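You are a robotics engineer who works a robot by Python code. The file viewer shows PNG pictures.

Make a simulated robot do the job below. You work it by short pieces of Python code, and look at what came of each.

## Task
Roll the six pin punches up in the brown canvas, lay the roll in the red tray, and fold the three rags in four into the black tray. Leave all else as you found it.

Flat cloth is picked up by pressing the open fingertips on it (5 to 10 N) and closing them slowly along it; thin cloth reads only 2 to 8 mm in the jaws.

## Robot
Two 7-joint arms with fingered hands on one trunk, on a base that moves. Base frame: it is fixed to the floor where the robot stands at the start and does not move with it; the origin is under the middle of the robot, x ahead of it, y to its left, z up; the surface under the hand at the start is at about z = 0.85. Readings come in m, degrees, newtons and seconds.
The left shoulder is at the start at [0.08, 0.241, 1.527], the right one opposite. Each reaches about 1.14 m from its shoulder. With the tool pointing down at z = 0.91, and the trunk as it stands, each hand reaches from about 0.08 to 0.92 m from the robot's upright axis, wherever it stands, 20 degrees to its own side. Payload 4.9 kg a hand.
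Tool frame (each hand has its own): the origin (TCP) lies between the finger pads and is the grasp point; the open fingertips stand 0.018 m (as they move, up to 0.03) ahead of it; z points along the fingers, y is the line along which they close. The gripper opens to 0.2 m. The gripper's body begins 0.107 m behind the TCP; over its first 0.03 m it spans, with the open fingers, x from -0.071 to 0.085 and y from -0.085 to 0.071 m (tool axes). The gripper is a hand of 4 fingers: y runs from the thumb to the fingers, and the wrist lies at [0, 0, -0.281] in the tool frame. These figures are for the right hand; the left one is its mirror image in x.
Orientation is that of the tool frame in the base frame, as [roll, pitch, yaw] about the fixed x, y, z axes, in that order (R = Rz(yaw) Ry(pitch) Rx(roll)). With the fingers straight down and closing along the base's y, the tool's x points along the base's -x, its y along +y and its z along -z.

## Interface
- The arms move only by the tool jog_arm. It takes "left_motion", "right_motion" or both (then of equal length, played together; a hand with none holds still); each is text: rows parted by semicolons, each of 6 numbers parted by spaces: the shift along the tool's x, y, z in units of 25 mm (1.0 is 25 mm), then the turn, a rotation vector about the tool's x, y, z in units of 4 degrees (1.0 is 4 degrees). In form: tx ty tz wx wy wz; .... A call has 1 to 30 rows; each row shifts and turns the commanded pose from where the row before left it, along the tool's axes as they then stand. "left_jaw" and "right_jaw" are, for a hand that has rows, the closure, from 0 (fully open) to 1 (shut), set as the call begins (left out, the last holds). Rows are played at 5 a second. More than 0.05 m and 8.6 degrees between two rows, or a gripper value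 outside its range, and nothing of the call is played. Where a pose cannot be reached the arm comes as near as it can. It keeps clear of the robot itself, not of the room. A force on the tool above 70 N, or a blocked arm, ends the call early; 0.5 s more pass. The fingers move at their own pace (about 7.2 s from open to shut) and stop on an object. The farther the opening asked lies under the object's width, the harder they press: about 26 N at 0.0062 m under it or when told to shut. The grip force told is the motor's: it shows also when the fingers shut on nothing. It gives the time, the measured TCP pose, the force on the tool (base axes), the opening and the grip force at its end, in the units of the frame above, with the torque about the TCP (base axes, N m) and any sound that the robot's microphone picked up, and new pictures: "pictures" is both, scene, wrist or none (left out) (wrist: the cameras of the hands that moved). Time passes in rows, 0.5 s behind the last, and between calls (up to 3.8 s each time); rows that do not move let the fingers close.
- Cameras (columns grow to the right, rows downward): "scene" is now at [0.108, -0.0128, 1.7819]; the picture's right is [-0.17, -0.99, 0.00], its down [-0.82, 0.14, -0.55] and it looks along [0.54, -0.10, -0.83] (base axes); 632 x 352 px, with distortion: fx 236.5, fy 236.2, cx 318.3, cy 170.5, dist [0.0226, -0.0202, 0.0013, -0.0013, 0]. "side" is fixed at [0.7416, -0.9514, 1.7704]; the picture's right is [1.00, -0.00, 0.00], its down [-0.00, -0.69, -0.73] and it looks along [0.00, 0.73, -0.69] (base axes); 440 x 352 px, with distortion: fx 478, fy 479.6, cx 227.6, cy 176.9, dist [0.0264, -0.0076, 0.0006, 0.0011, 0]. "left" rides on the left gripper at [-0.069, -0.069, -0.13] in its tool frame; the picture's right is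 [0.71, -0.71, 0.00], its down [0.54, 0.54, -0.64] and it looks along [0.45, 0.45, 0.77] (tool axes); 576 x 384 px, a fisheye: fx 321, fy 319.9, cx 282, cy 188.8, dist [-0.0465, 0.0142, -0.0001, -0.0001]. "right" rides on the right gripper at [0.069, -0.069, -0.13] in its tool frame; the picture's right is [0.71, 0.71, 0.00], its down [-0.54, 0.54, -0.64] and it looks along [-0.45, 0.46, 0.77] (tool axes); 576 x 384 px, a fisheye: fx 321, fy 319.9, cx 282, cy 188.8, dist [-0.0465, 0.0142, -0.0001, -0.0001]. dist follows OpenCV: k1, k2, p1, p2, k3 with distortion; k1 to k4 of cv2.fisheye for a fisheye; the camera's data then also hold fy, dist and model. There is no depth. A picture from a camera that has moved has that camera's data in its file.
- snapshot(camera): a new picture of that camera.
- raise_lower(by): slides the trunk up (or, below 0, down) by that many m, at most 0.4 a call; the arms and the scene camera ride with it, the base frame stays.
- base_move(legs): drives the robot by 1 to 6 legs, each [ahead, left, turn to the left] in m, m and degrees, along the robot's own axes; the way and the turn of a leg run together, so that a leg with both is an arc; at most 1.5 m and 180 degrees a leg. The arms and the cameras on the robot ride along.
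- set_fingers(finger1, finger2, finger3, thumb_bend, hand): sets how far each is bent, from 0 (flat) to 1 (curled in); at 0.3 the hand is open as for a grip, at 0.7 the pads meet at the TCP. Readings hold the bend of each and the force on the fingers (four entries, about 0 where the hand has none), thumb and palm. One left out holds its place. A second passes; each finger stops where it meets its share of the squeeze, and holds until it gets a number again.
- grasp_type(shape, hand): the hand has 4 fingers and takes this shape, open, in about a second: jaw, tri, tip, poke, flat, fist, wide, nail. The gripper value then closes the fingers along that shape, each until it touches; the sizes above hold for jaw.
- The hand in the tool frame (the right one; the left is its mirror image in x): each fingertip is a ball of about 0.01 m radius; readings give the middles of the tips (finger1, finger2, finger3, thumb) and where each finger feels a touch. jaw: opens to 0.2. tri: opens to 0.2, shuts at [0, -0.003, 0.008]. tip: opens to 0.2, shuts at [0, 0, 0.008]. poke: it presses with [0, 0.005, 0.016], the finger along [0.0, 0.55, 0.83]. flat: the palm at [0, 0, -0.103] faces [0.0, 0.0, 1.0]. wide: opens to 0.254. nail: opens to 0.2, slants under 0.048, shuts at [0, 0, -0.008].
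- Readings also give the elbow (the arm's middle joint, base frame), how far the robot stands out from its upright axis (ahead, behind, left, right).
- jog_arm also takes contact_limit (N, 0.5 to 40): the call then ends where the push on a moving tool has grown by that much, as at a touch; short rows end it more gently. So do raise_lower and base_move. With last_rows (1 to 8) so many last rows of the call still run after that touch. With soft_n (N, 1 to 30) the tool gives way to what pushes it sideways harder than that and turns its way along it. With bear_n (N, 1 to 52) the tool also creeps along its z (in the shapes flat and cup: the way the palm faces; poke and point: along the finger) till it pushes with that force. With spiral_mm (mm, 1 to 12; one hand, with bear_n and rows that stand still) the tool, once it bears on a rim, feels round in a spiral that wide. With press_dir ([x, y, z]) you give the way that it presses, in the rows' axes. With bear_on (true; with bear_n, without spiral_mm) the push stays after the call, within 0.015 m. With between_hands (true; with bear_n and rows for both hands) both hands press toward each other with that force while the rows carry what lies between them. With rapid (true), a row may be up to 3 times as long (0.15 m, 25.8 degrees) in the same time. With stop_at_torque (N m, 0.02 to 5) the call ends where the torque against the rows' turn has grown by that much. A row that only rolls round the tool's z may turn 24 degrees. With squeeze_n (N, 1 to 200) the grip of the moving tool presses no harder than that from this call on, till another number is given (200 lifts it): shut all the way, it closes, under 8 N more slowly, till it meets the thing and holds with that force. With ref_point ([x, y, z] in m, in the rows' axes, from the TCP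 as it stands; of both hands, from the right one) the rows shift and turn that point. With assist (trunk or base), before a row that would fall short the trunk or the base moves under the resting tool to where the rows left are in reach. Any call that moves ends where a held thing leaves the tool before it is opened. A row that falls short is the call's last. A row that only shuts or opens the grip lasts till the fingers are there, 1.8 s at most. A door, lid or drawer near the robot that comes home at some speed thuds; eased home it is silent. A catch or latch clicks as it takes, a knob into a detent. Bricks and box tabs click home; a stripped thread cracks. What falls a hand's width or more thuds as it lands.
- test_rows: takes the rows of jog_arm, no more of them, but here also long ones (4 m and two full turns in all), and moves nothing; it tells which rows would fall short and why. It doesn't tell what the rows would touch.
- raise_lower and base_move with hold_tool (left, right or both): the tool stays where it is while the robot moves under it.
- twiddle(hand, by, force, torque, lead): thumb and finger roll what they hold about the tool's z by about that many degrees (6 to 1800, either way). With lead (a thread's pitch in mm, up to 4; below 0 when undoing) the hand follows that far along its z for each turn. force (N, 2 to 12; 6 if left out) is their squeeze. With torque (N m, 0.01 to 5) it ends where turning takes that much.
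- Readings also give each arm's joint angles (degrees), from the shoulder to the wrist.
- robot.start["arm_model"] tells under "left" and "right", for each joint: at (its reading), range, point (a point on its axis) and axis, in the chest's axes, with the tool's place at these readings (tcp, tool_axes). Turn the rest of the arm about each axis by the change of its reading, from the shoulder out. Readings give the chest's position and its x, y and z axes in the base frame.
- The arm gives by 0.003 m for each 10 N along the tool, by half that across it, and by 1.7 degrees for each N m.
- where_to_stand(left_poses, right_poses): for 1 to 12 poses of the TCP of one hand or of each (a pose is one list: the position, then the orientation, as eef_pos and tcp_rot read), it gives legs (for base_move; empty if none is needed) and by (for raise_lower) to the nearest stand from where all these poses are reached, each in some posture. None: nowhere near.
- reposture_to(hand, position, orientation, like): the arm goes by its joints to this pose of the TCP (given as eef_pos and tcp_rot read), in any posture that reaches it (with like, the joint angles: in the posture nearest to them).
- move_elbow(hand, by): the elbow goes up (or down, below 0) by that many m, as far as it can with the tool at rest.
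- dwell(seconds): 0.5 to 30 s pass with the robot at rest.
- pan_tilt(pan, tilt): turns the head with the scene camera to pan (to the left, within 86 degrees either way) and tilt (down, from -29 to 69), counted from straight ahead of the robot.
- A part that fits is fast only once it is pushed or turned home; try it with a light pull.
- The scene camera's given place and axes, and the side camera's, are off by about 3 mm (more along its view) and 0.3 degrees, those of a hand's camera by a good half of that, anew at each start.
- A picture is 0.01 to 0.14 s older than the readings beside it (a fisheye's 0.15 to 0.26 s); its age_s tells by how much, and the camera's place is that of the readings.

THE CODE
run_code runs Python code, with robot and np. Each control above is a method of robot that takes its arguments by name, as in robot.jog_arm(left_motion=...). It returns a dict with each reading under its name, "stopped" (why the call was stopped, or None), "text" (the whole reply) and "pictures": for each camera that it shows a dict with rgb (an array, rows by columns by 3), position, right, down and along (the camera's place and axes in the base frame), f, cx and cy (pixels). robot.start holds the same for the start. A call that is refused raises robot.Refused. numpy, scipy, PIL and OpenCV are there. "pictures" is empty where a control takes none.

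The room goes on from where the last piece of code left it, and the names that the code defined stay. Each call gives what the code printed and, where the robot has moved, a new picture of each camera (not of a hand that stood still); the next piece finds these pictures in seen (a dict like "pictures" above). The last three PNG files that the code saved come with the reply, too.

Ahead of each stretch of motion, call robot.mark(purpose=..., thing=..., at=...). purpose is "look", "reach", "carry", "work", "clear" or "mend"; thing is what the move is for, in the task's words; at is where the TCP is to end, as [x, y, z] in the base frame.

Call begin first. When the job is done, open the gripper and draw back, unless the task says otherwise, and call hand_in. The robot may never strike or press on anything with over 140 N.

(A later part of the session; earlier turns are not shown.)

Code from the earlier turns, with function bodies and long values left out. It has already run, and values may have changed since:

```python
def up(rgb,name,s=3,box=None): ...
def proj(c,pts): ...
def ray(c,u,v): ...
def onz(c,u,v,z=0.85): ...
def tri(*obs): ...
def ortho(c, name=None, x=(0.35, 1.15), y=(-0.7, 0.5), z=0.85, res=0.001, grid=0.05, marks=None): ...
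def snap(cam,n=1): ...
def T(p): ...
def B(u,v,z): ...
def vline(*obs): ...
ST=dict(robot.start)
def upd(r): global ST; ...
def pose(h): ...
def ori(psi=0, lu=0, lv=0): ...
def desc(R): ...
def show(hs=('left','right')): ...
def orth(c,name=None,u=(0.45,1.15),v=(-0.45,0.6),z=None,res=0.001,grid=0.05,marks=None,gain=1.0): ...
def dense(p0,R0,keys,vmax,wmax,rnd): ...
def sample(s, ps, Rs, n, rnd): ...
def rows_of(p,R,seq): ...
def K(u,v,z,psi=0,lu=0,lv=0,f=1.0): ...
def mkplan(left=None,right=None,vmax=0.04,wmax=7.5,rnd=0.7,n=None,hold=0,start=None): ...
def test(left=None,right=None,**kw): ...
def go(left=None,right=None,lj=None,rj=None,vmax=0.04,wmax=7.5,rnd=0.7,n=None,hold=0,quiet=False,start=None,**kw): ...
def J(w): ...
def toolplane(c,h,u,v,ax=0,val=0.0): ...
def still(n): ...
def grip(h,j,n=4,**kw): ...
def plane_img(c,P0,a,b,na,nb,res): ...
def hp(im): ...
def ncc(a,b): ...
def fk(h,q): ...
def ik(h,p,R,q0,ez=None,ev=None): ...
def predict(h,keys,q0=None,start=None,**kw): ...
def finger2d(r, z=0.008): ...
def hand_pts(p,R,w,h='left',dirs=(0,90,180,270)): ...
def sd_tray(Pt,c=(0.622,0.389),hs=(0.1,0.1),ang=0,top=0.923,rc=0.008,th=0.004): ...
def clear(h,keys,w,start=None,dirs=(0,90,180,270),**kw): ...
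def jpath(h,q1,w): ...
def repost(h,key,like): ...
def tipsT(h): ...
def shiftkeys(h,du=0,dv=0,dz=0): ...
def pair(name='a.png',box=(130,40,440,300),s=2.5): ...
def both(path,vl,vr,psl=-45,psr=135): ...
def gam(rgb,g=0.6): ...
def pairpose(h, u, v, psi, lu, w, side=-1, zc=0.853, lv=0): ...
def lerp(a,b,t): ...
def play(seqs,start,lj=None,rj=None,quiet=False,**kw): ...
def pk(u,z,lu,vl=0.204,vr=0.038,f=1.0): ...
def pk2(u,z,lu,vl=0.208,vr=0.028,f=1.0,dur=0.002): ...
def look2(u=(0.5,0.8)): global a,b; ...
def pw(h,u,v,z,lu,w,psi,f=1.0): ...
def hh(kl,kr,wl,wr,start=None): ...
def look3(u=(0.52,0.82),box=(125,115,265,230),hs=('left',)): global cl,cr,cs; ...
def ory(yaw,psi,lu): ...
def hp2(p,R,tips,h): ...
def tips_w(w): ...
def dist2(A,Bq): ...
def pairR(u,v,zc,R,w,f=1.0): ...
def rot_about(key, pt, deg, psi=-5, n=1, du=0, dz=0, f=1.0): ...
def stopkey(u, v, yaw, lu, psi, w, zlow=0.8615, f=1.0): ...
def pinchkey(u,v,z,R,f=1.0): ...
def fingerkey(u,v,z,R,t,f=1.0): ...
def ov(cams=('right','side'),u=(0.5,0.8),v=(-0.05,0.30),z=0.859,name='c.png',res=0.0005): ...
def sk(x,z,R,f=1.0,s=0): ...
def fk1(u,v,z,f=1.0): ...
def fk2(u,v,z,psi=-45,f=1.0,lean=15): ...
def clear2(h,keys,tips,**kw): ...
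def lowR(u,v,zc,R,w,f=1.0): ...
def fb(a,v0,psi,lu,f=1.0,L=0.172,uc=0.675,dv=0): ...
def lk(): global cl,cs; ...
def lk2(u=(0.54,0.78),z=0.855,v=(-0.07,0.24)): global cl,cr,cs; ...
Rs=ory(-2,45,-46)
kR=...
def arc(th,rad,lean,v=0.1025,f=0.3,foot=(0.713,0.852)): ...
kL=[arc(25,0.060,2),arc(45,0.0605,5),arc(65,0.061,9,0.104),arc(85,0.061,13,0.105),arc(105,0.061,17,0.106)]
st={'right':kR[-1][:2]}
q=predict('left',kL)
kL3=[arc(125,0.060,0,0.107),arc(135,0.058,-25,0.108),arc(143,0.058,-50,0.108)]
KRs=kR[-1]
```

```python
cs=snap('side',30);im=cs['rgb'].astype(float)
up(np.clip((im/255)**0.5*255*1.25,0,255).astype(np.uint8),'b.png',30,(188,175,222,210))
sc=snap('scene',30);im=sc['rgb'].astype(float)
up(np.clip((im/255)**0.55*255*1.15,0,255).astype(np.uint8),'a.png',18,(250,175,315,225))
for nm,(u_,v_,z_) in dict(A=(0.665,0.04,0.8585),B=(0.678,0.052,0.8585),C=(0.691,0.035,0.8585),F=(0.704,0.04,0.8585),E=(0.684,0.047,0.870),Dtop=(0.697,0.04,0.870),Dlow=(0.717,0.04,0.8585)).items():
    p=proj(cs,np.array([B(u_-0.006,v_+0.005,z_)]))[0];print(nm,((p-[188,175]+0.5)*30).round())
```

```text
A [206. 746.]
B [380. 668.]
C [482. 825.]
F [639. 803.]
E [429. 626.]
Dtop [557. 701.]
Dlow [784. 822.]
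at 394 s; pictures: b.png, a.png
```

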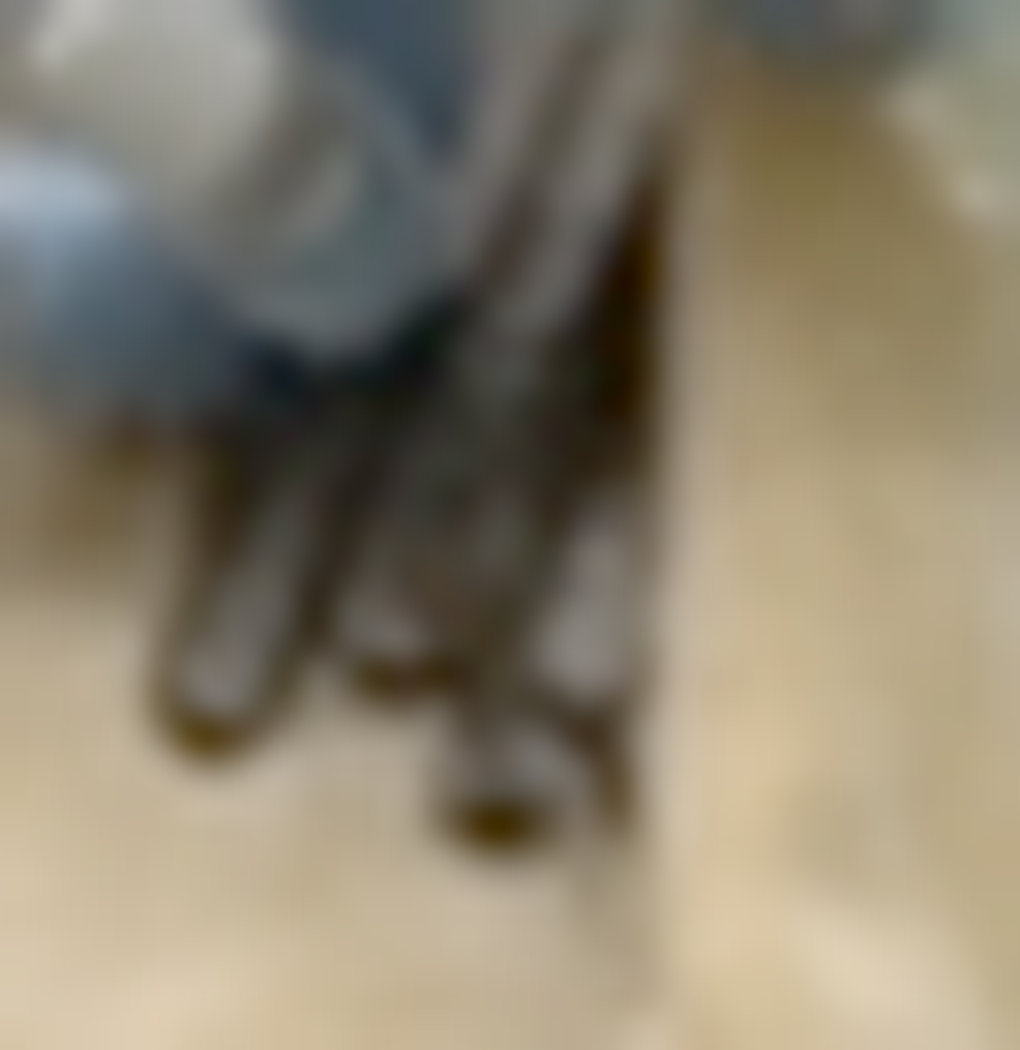

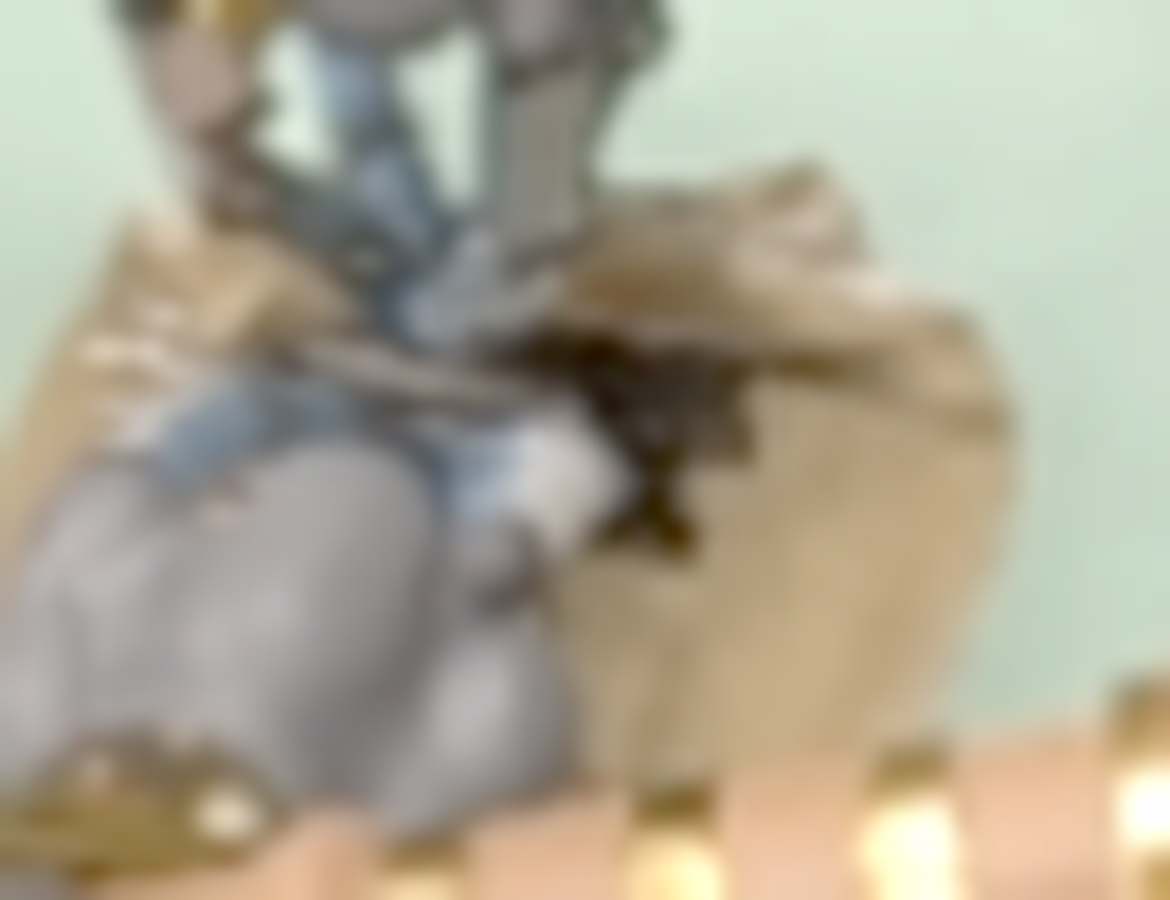

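```python
kR=[pairR(0.645,0.096,0.872,Rs,0.003,0.4),pairR(0.615,0.07,0.895,Rs,0.003,1.0),K(0.60,-0.03,0.94,70,-25,-12),K(0.68,-0.045,0.945,110,-5,-14),K(0.735,-0.005,0.925,135,0,-8,0.8)]
def pk(u,v,z,lean,f=0.5): return pinchkey(u,v,z,ory(-2,-45,lean),f)
kL=[pk(0.697,0.1067,0.9105,17,0.008),pk(0.688,0.107,0.904,0,0.8),pk(0.680,0.108,0.895,-25,0.8),pk(0.675,0.108,0.888,-48,0.8)]
st={'right':KRs[:2]}
hh(kL,kR,0,0.03,st);predict('right',kR,start=st);predict('left',kL);clear('right',kR,0.03,start=st);clear('left',kL,0.0)
r=test(left=kL,right=kR,start=st)
```

```text
hand-hand mm [ 6. 10. 24. 27. 29. 31. 38. 48. 54. 51. 43. 37. 32. 34. 38. 39. 32. 25.
 20. 20. 21. 22.]
right pred elbow v range -0.4938 -0.2942 end [ 0.7377 -0.3945  1.4251] q [  27.   79. -124.   98.   71.  -51.  -37.] maxerr 0.0
left pred elbow v range 0.2924 0.3537 end [0.1239 0.3462 1.1556] q [  85.   37. -136.  113.  -10.  -48.    5.] maxerr 0.0
right clearance mm black,red,table,lfence,bfence [131.   95.8  -3.4 405.7 335.1] at rows [ 0 17  0  0 17]
left clearance mm black,red,table,lfence,bfence [120.3 144.3  21.2 392.7 331.4] at rows [21  0 21 21  0]
22 rows: every row is in reach
left fingertips at the last pose, as now bent (base frame): [[0.677, -0.022, 0.882], [0.688, -0.024, 0.894], [0.689, -0.01, 0.894], [0.681, -0.009, 0.884]]
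right fingertips at the last pose, as now bent (base frame): [[0.713, -0.141, 0.915], [0.715, -0.125, 0.918], [0.732, -0.126, 0.918], [0.729, -0.145, 0.917]]
at 394 s; pictures: scene, side
```

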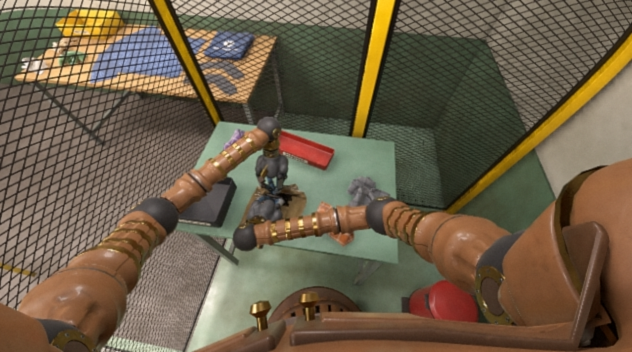

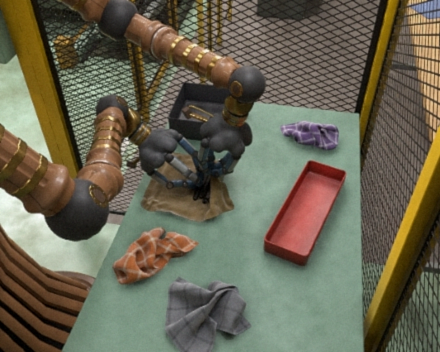

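```python
robot.mark(purpose='work',thing='brown canvas',at=list(map(float,kL[-1][0])))
r=go(left=kL,right=kR,start=st)
lk2(u=(0.58,0.82));print(tipsT('left'),tipsT('right'))
up(gam(snap('side',8)['rgb'],0.7),'b.png',12,(165,140,265,230))
```

```text
t 399.0 stopped None
left uvz [0.6686 0.1074 0.8935] psi,lu,lv [-46.9 -48.    1.6] F [-1.0, -0.9, -0.4] w 0.0 grip 26.0 ff [0.0, 0.0, 0.0, 0.1, 0.1, 0.1] 
    elbow [0.117  0.3404 1.153 ] q [87.4, 37.0, -137.4, 114.0, -10.3, -48.2, 3.9]
right uvz [ 0.7355 -0.0052  0.9247] psi,lu,lv [134.8   0.2  -8.3] F [0.5, 2.7, -1.0] w 0.005 grip 3.3 ff [0.0, 0.0, 0.0, 0.0, 0.0, 0.0] 
    elbow [ 0.742  -0.3916  1.436 ] q [26.5, 81.0, -125.0, 99.0, 71.7, -49.3, -35.7]
    err left [-0.0005 -0.0008  0.0001] 0.08 rows 22
    err right [ 0.0005 -0.0002 -0.0003] 0.38 rows 22
    ["left joints allow a turn about the tool's z of: [240.0, -190.0]", "right joints allow a turn about the tool's z of: [250.0, -140.0]", 'stops so far: 1']
[array([0.6694, 0.1001, 0.882 ]), array([0.68  , 0.0996, 0.8946]), array([0.6794, 0.1138, 0.8948]), array([0.6707, 0.1126, 0.884 ])] [array([ 0.7272, -0.0111,  0.9145]), array([0.7266, 0.0057, 0.9178]), array([0.7418, 0.0062, 0.9186]), array([ 0.7433, -0.012 ,  0.9162])]
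at 399 s; pictures: scene, right, left, side, a.png, c.png, b.png
```

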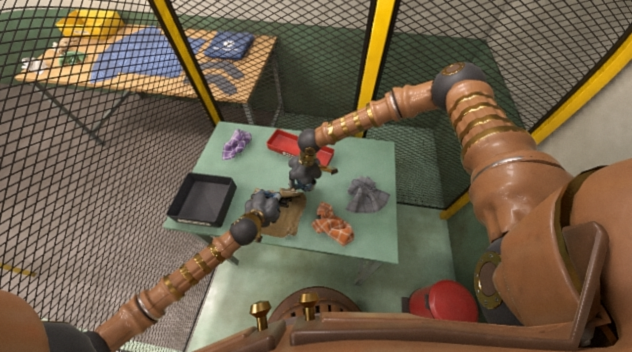

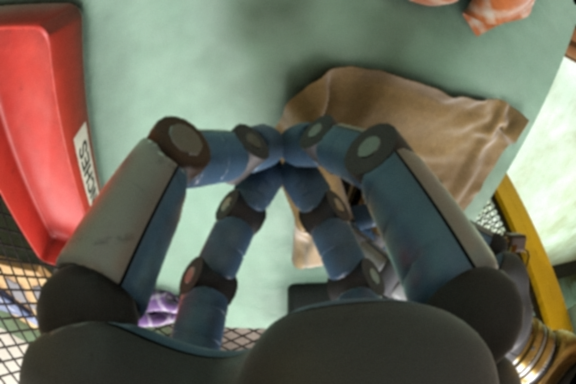

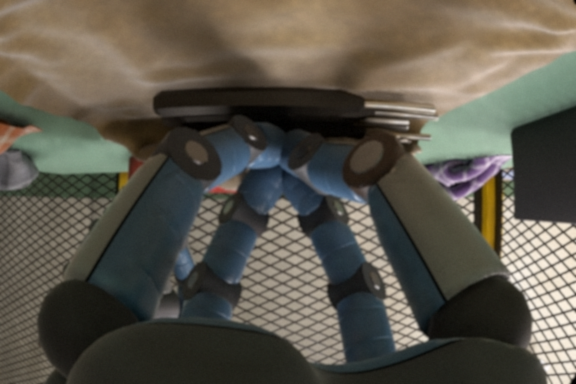

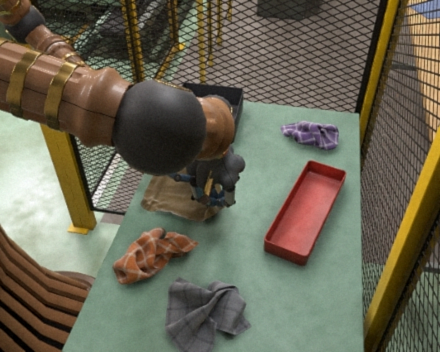

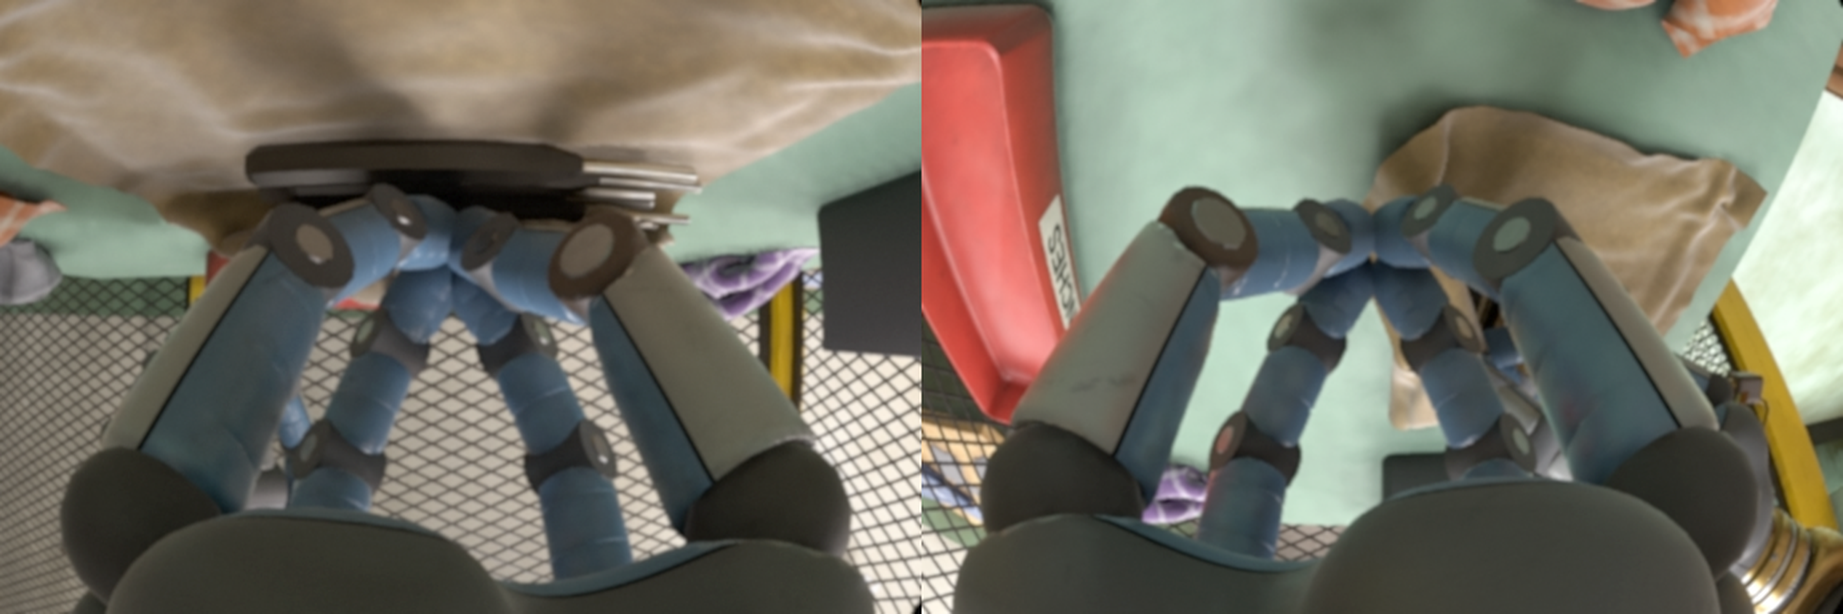

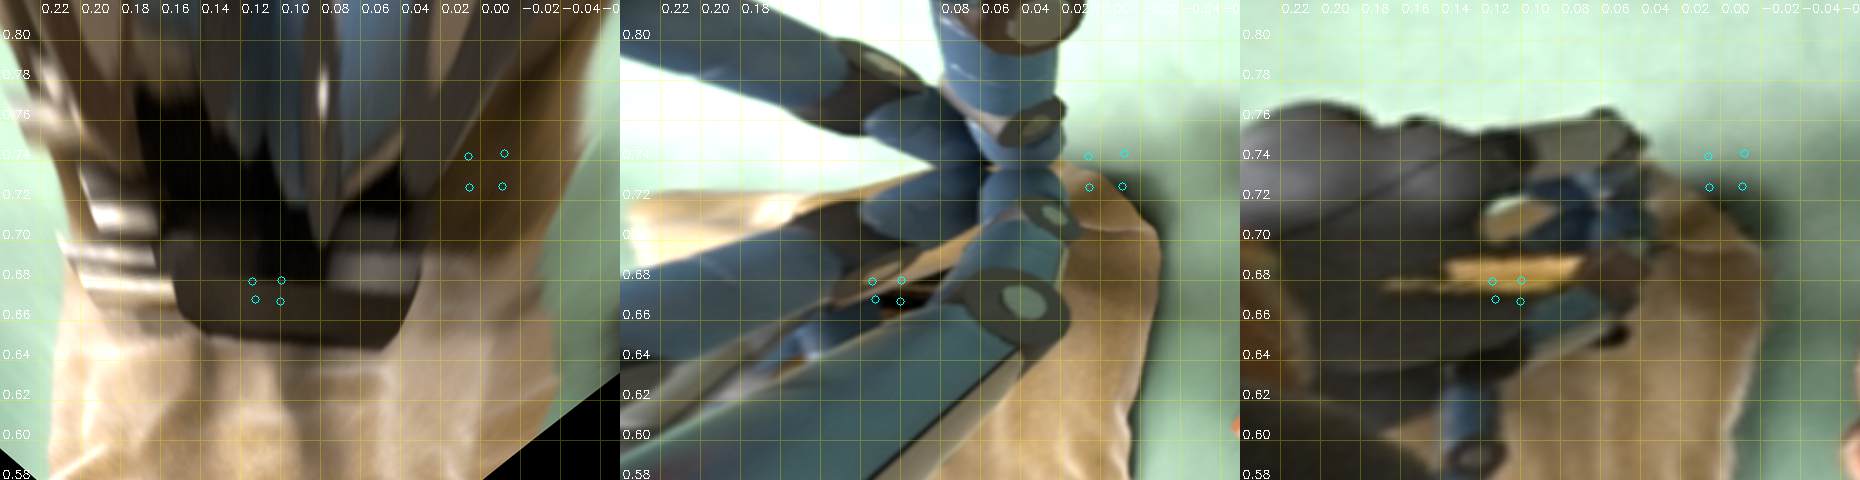

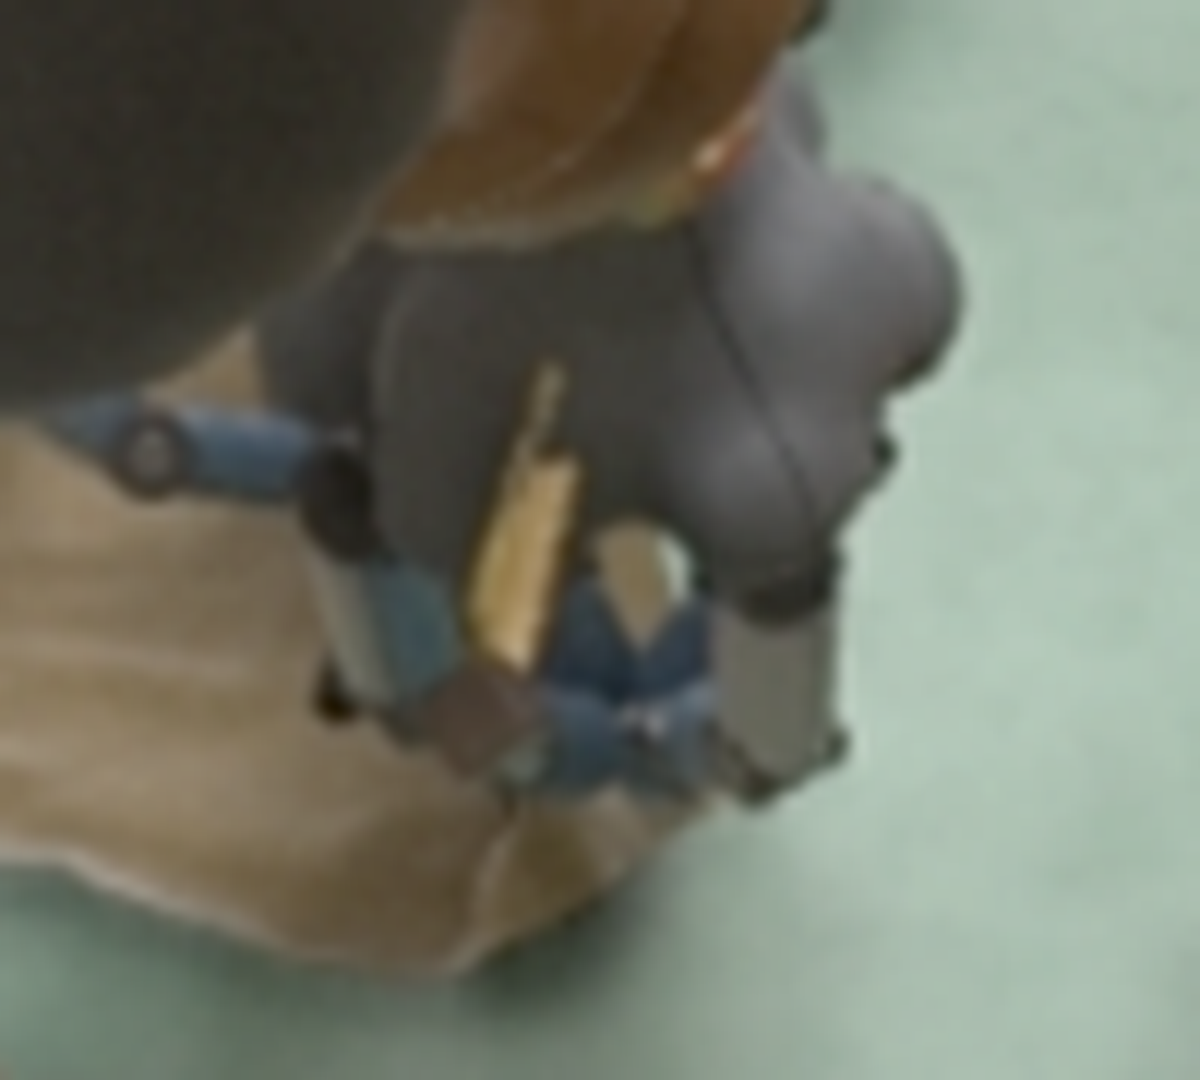

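```python
sc=snap('scene',30);im=sc['rgb'].astype(float)
up(np.clip((im/255)**0.65*255*1.1,0,255).astype(np.uint8),'a.png',15,(240,170,325,240))
cr=snap('right',10);up(gam(cr['rgb'],0.7),'b.png',4,(220,40,540,300))
```

```text
at 399 s; pictures: a.png, b.png
```

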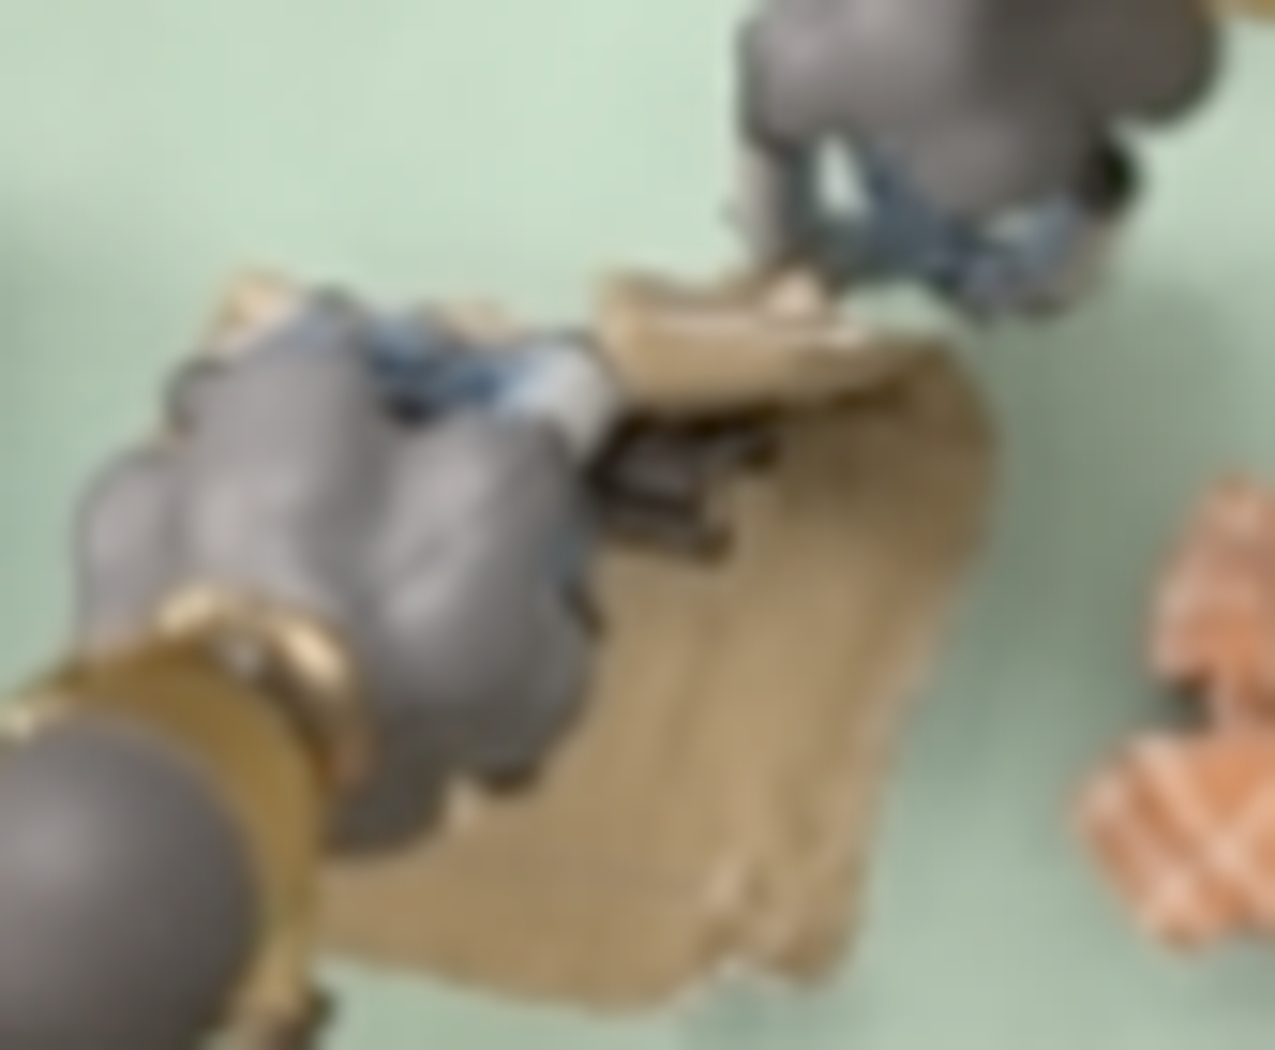

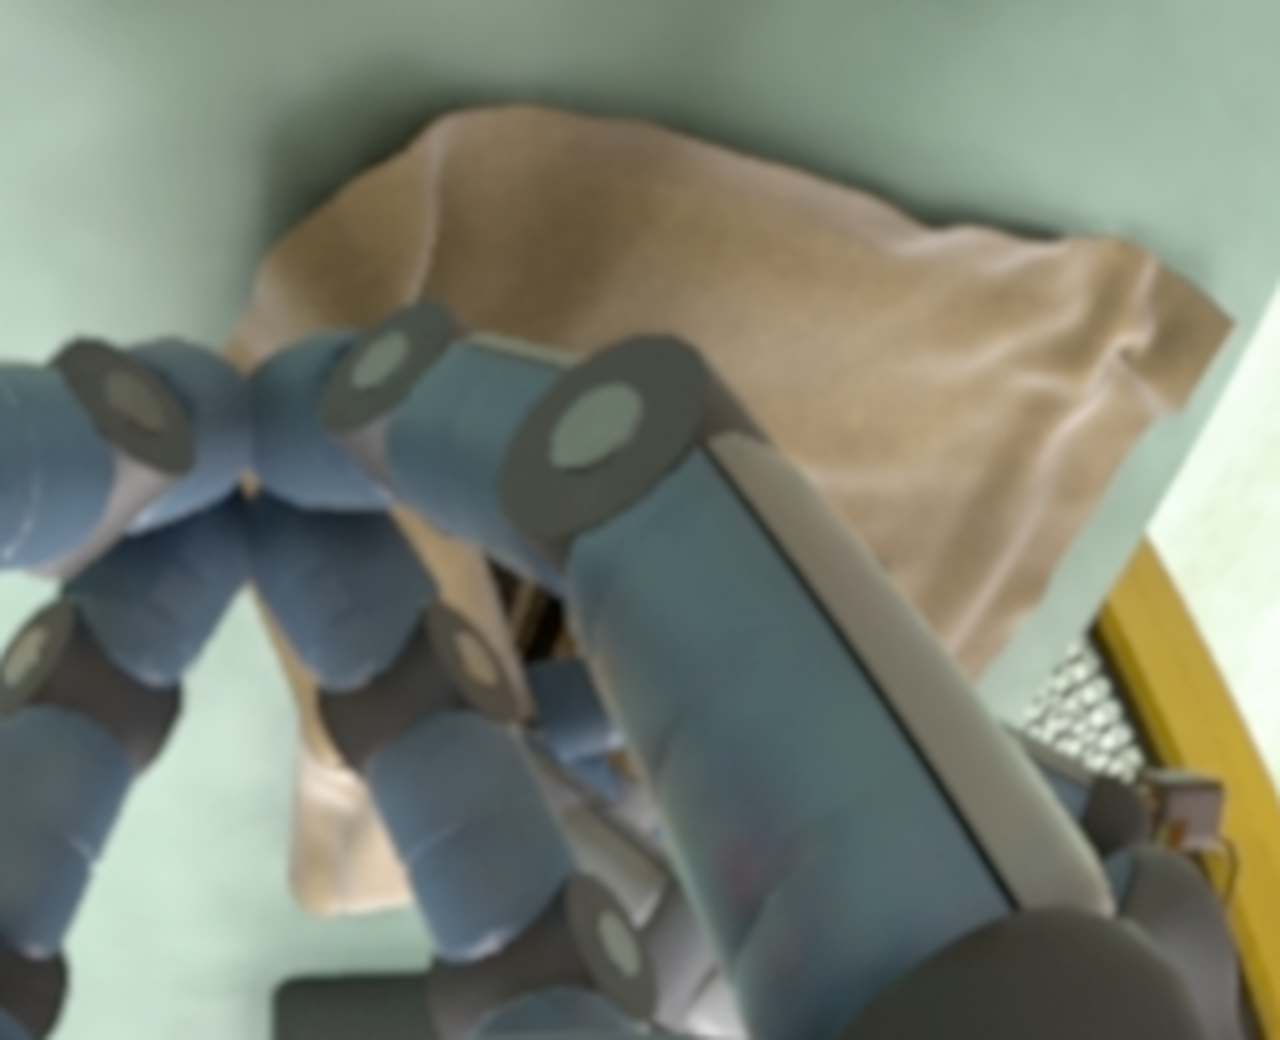

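```python
for nm,px in dict(corner=(293.3,189.3),crestL=(281,197),crestR=(301,195.5),edgeL=(280.5,188.7)).items():
    print(nm,[np.round(T(onz(sc,px,z_))[:2]-0.01,3) for z_ in (0.855,0.87,0.885)])
Rq=ory(-18,135,38);wq=0.045
kR=[K(0.755,0.005,0.925,130,15,-8),pairR(0.752,0.028,0.888,Rq,wq,0.9)]
predict('right',kR);hh(None,kR,0,wq);clear('right',kR,wq)
kq=pairR(0.728,0.034,0.8605,Rq,wq);print([np.round(T(kq[0]+Rq.apply(t)),4) for t in tips_w(wq)])
hh(None,[kq],0,wq,{'right':kR[-1][:2]});clear('right',[kq],wq,start={'right':kR[-1][:2]});r=test(right=kR+[kq])
```

```text
Traceback (most recent call last):
  File "code167", line 2, in <module>
    print(nm,[np.round(T(onz(sc,px,z_))[:2]-0.01,3) for z_ in (0.855,0.87,0.885)])
                         ~~~^^^^^^^^^^
  File "code2", line 32, in onz
    o,d=ray(c,u,v);return o+d*(z-o[2])/d[2]
        ~~~^^^^^^^
  File "code2", line 25, in ray
    p=np.array([[[u,v]]],float)
ValueError: setting an array element with a sequence. The requested array has an inhomogeneous shape after 3 dimensions. The detected shape was (1, 1, 2) + inhomogeneous part.
at 399 s; pictures: none, as the robot has not moved
```

```python
for nm,px in dict(corner=(293.3,189.3),crestL=(281,197),crestR=(301,195.5),edgeL=(280.5,188.7)).items():
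    print(nm,[np.round(T(onz(sc,px[0]-.5,px[1]-.5,z_))[:2]-0.01,3) for z_ in (0.855,0.87,0.885)])
Rq=ory(-18,135,38);wq=0.045
kR=[K(0.755,0.005,0.925,130,15,-8),pairR(0.752,0.028,0.888,Rq,wq,0.9)]
predict('right',kR);hh(None,kR,0,wq);clear('right',kR,wq)
kq=pairR(0.728,0.034,0.8605,Rq,wq);print([np.round(T(kq[0]+Rq.apply(t)),4) for t in tips_w(wq)])
hh(None,[kq],0,wq,{'right':kR[-1][:2]});clear('right',[kq],wq,start={'right':kR[-1][:2]});r=test(right=kR+[kq])
```

```text
corner [array([0.742, 0.04 ]), array([0.734, 0.037]), array([0.726, 0.034])]
crestL [array([0.696, 0.086]), array([0.689, 0.082]), array([0.682, 0.078])]
crestR [array([0.716, 0.   ]), array([ 0.708, -0.002]), array([ 0.701, -0.004])]
edgeL [array([0.737, 0.097]), array([0.729, 0.094]), array([0.721, 0.09 ])]
right pred elbow v range -0.3899 -0.3248 end [ 0.7018 -0.3248  1.3277] q [  19.   65. -107.   56.  116.  -74.  -69.] maxerr 0.0
hand-hand mm [21. 29. 37. 38. 37. 36. 35. 35.]
right clearance mm black,red,table,lfence,bfence [200.5  67.3  26.5 469.6 252.5] at rows [7 4 7 7 7]
[array([0.6865, 0.0233, 0.8888]), array([0.7007, 0.067 , 0.8888]), array([0.7351, 0.0559, 0.8605]), array([0.7209, 0.0121, 0.8605])]
hand-hand mm [27. 14.  7.]
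right clearance mm black,red,table,lfence,bfence [189.3  70.   -1.  463.6 258.9] at rows [2 2 2 2 0]
9 rows: every row is in reach
right fingertips at the last pose, as now bent (base frame): [[0.696, -0.091, 0.879], [0.704, -0.077, 0.88], [0.716, -0.082, 0.87], [0.708, -0.098, 0.87]]
at 399 s; pictures: scene, side
```

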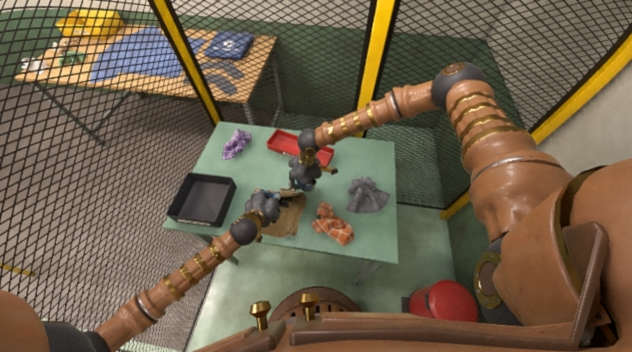

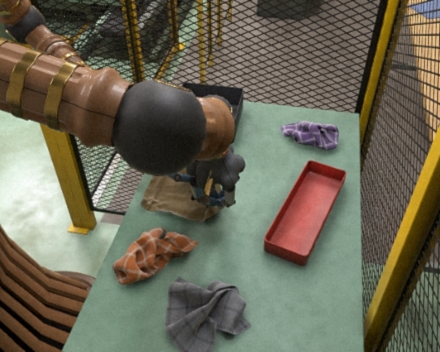

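```python
robot.mark(purpose='reach',thing='brown canvas',at=list(map(float,kq[0])))
r=go(right=kR,rj=J(wq))
cr=snap('right',6);up(gam(cr['rgb'],0.7),'a.png',2.6)
cs=snap('side',10);up(gam(cs['rgb'],0.7),'b.png',14,(170,150,260,230))
sc=snap('scene',20);up(gam(sc['rgb'],0.7),'c.png',15,(245,165,325,230))
```

```text
t 401.2 stopped None
right uvz [0.739  0.0319 0.9083] psi,lu,lv [117.1  36.  -11.4] F [-0.7, 2.1, -0.2] w 0.0442 grip 0.0 ff [0.0, 0.1, 0.0, 0.0, 0.1, 0.1] 
    elbow [ 0.7066 -0.331   1.333 ] q [19.3, 65.7, -108.7, 58.5, 116.4, -72.8, -68.2]
    err right [-0.0005 -0.0001 -0.0002] 0.34 rows 8
    ["right joints allow a turn about the tool's z of: [260.0, -100.0]", 'stops so far: 1']
at 401 s; pictures: scene, right, side, a.png, b.png, c.png
```

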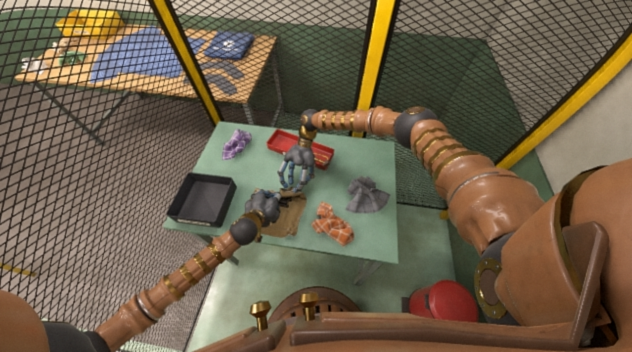

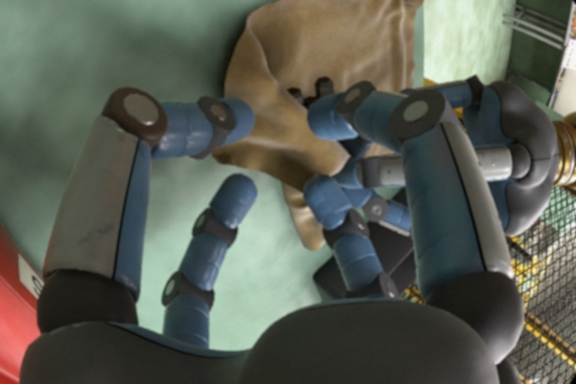

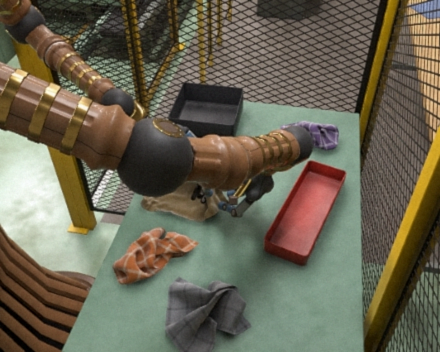

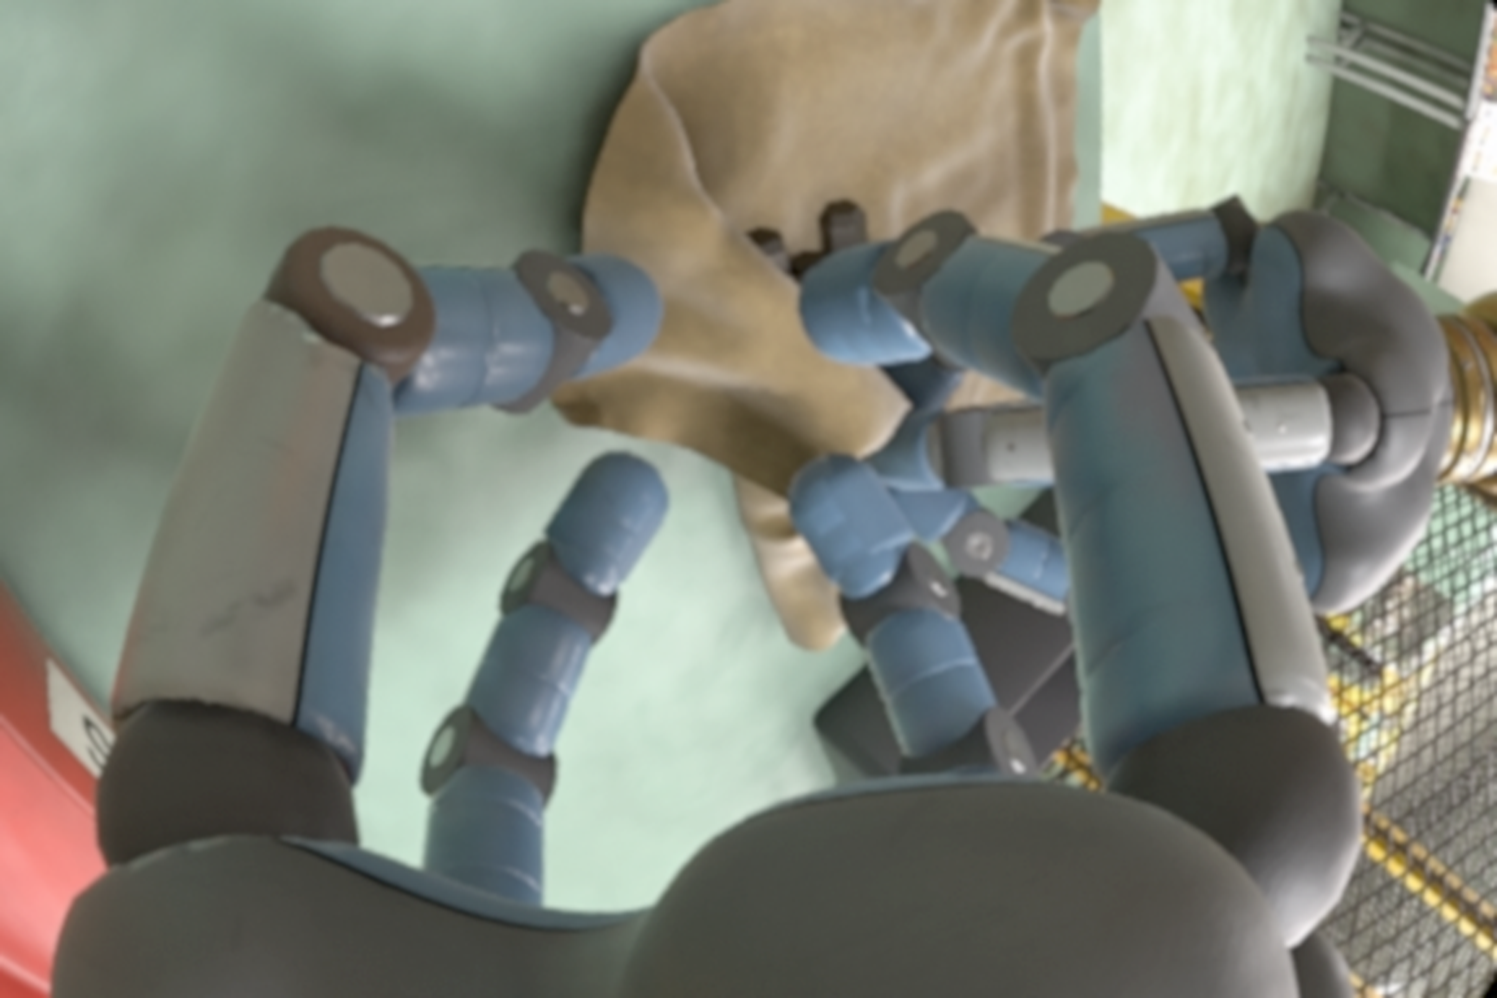

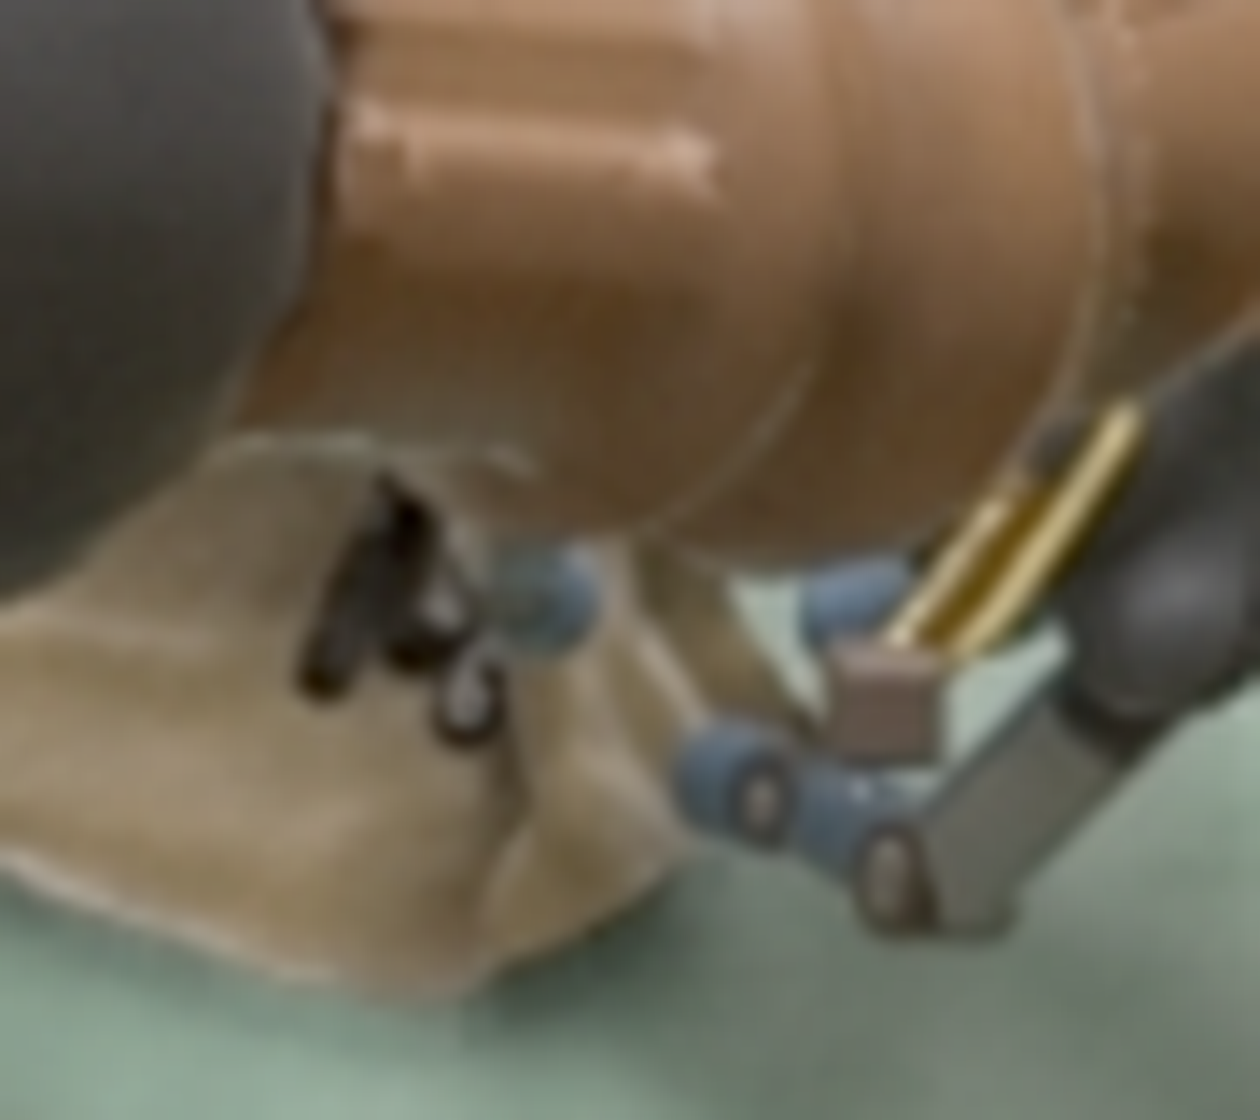

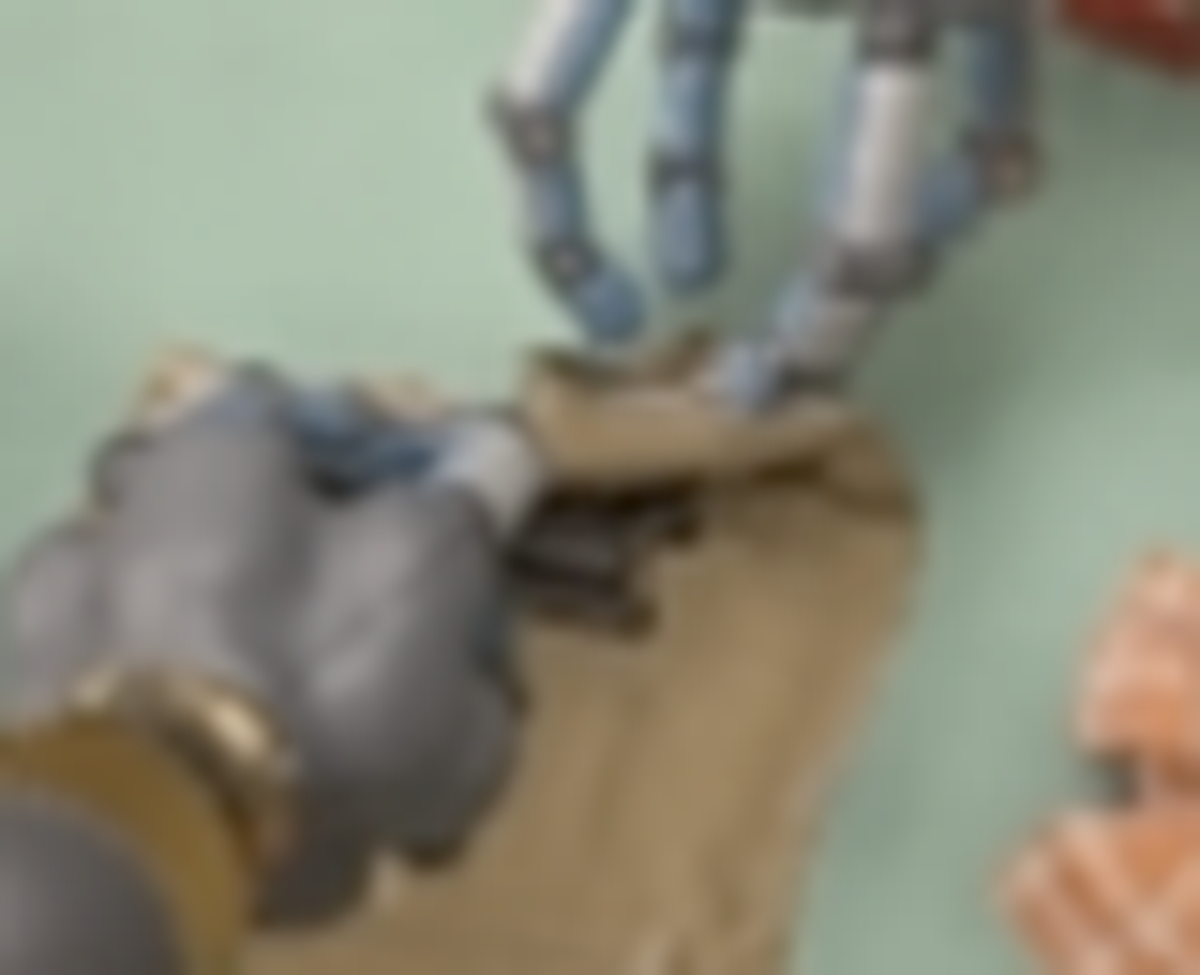

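```python
off=B(0.01,0.01,0)
def triw(a,b):
    (c1,p1),(c2,p2)=a,b
    o1,d1=ray(c1,*p1);o2,d2=ray(c2,*p2)
    if c1 is sc:o1=o1-off
    if c2 is sc:o2=o2-off
    t=np.linalg.lstsq(np.c_[d1,-d2],o2-o1,rcond=None)[0];return T(o1+d1*t[0]).round(4),T(o2+d2*t[1]).round(4)
print('corner',triw((cr,(213,155.3)),(sc,(291.2,186.5))))
for nm,p in dict(corner=(555,405),e1=(640,437),e2=(720,462),e3=(795,495),r1=(585,230),r2=(610,130),kink=(643,50),cr1=(720,215),cr2=(790,280),cr3=(905,400)).items():
    print(nm,[T(onz(cr,p[0]/2.6-.5,p[1]/2.6-.5,z_)).round(3)[:2].tolist() for z_ in (0.853,0.86,0.87,0.88,0.89)])
print(tipsT('right'))
```

```text
corner (array([0.7544, 0.0484, 0.8452]), array([0.7568, 0.0514, 0.8472]))
corner [[0.756, 0.042], [0.757, 0.037], [0.759, 0.029], [0.761, 0.021], [0.763, 0.013]]
e1 [[0.74, 0.068], [0.742, 0.062], [0.745, 0.052], [0.748, 0.042], [0.751, 0.033]]
e2 [[0.721, 0.097], [0.724, 0.089], [0.728, 0.077], [0.732, 0.066], [0.736, 0.054]]
e3 [[0.7, 0.134], [0.704, 0.124], [0.71, 0.111], [0.715, 0.097], [0.72, 0.083]]
r1 [[0.73, 0.006], [0.733, 0.002], [0.736, -0.004], [0.74, -0.01], [0.743, -0.015]]
r2 [[0.716, -0.013], [0.719, -0.016], [0.724, -0.02], [0.728, -0.025], [0.732, -0.03]]
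kink [[0.702, -0.026], [0.706, -0.029], [0.711, -0.033], [0.716, -0.036], [0.722, -0.04]]
cr1 [[0.696, 0.023], [0.7, 0.018], [0.706, 0.012], [0.712, 0.005], [0.717, -0.002]]
cr2 [[0.681, 0.054], [0.686, 0.048], [0.692, 0.04], [0.699, 0.031], [0.706, 0.022]]
cr3 [[0.646, 0.133], [0.652, 0.123], [0.661, 0.109], [0.67, 0.096], [0.678, 0.082]]
[array([0.7095, 0.0167, 0.9158]), array([0.7244, 0.0614, 0.9166]), array([0.7574, 0.0492, 0.8872]), array([0.7442, 0.0063, 0.8878])]
at 401 s; pictures: none, as the robot has not moved
```

```python
Rq=ory(-13,135,38)
kR=[pairR(0.735,0.036,0.876,Rq,wq,0.5),pairR(0.732,0.037,0.8600,Rq,wq,0.3)]
hh(None,kR,0,wq)
r=go(right=kR,hold=1)
print(tipsT('right'),ST['right_touch'])
cr=snap('right',6);up(gam(cr['rgb'],0.7),'a.png',2.6)
```

```text
hand-hand mm [29. 19. 11.  8.  7.]
t 402.8 stopped None
right uvz [0.7201 0.04   0.8814] psi,lu,lv [121.7  37.2  -8.8] F [1.7, 1.6, 5.6] w 0.0442 grip 0.0 ff [0.1, 0.1, 0.0, 0.1, 2.9, 0.1] 
    elbow [ 0.6966 -0.3043  1.318 ] q [15.5, 63.8, -109.3, 54.2, 116.7, -73.5, -73.1]
    err right [0.0009 0.     0.0009] 0.39 rows 6
    ["right joints allow a turn about the tool's z of: [260.0, -100.0]", 'stops so far: 1']
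[array([0.6919, 0.0224, 0.889 ]), array([0.7032, 0.0682, 0.89  ]), array([0.7383, 0.059 , 0.8612]), array([0.727 , 0.0157, 0.8615])] [None, None, None, [-0.0057, -0.0319, 0.0189]]
at 403 s; pictures: scene, right, side, a.png
```

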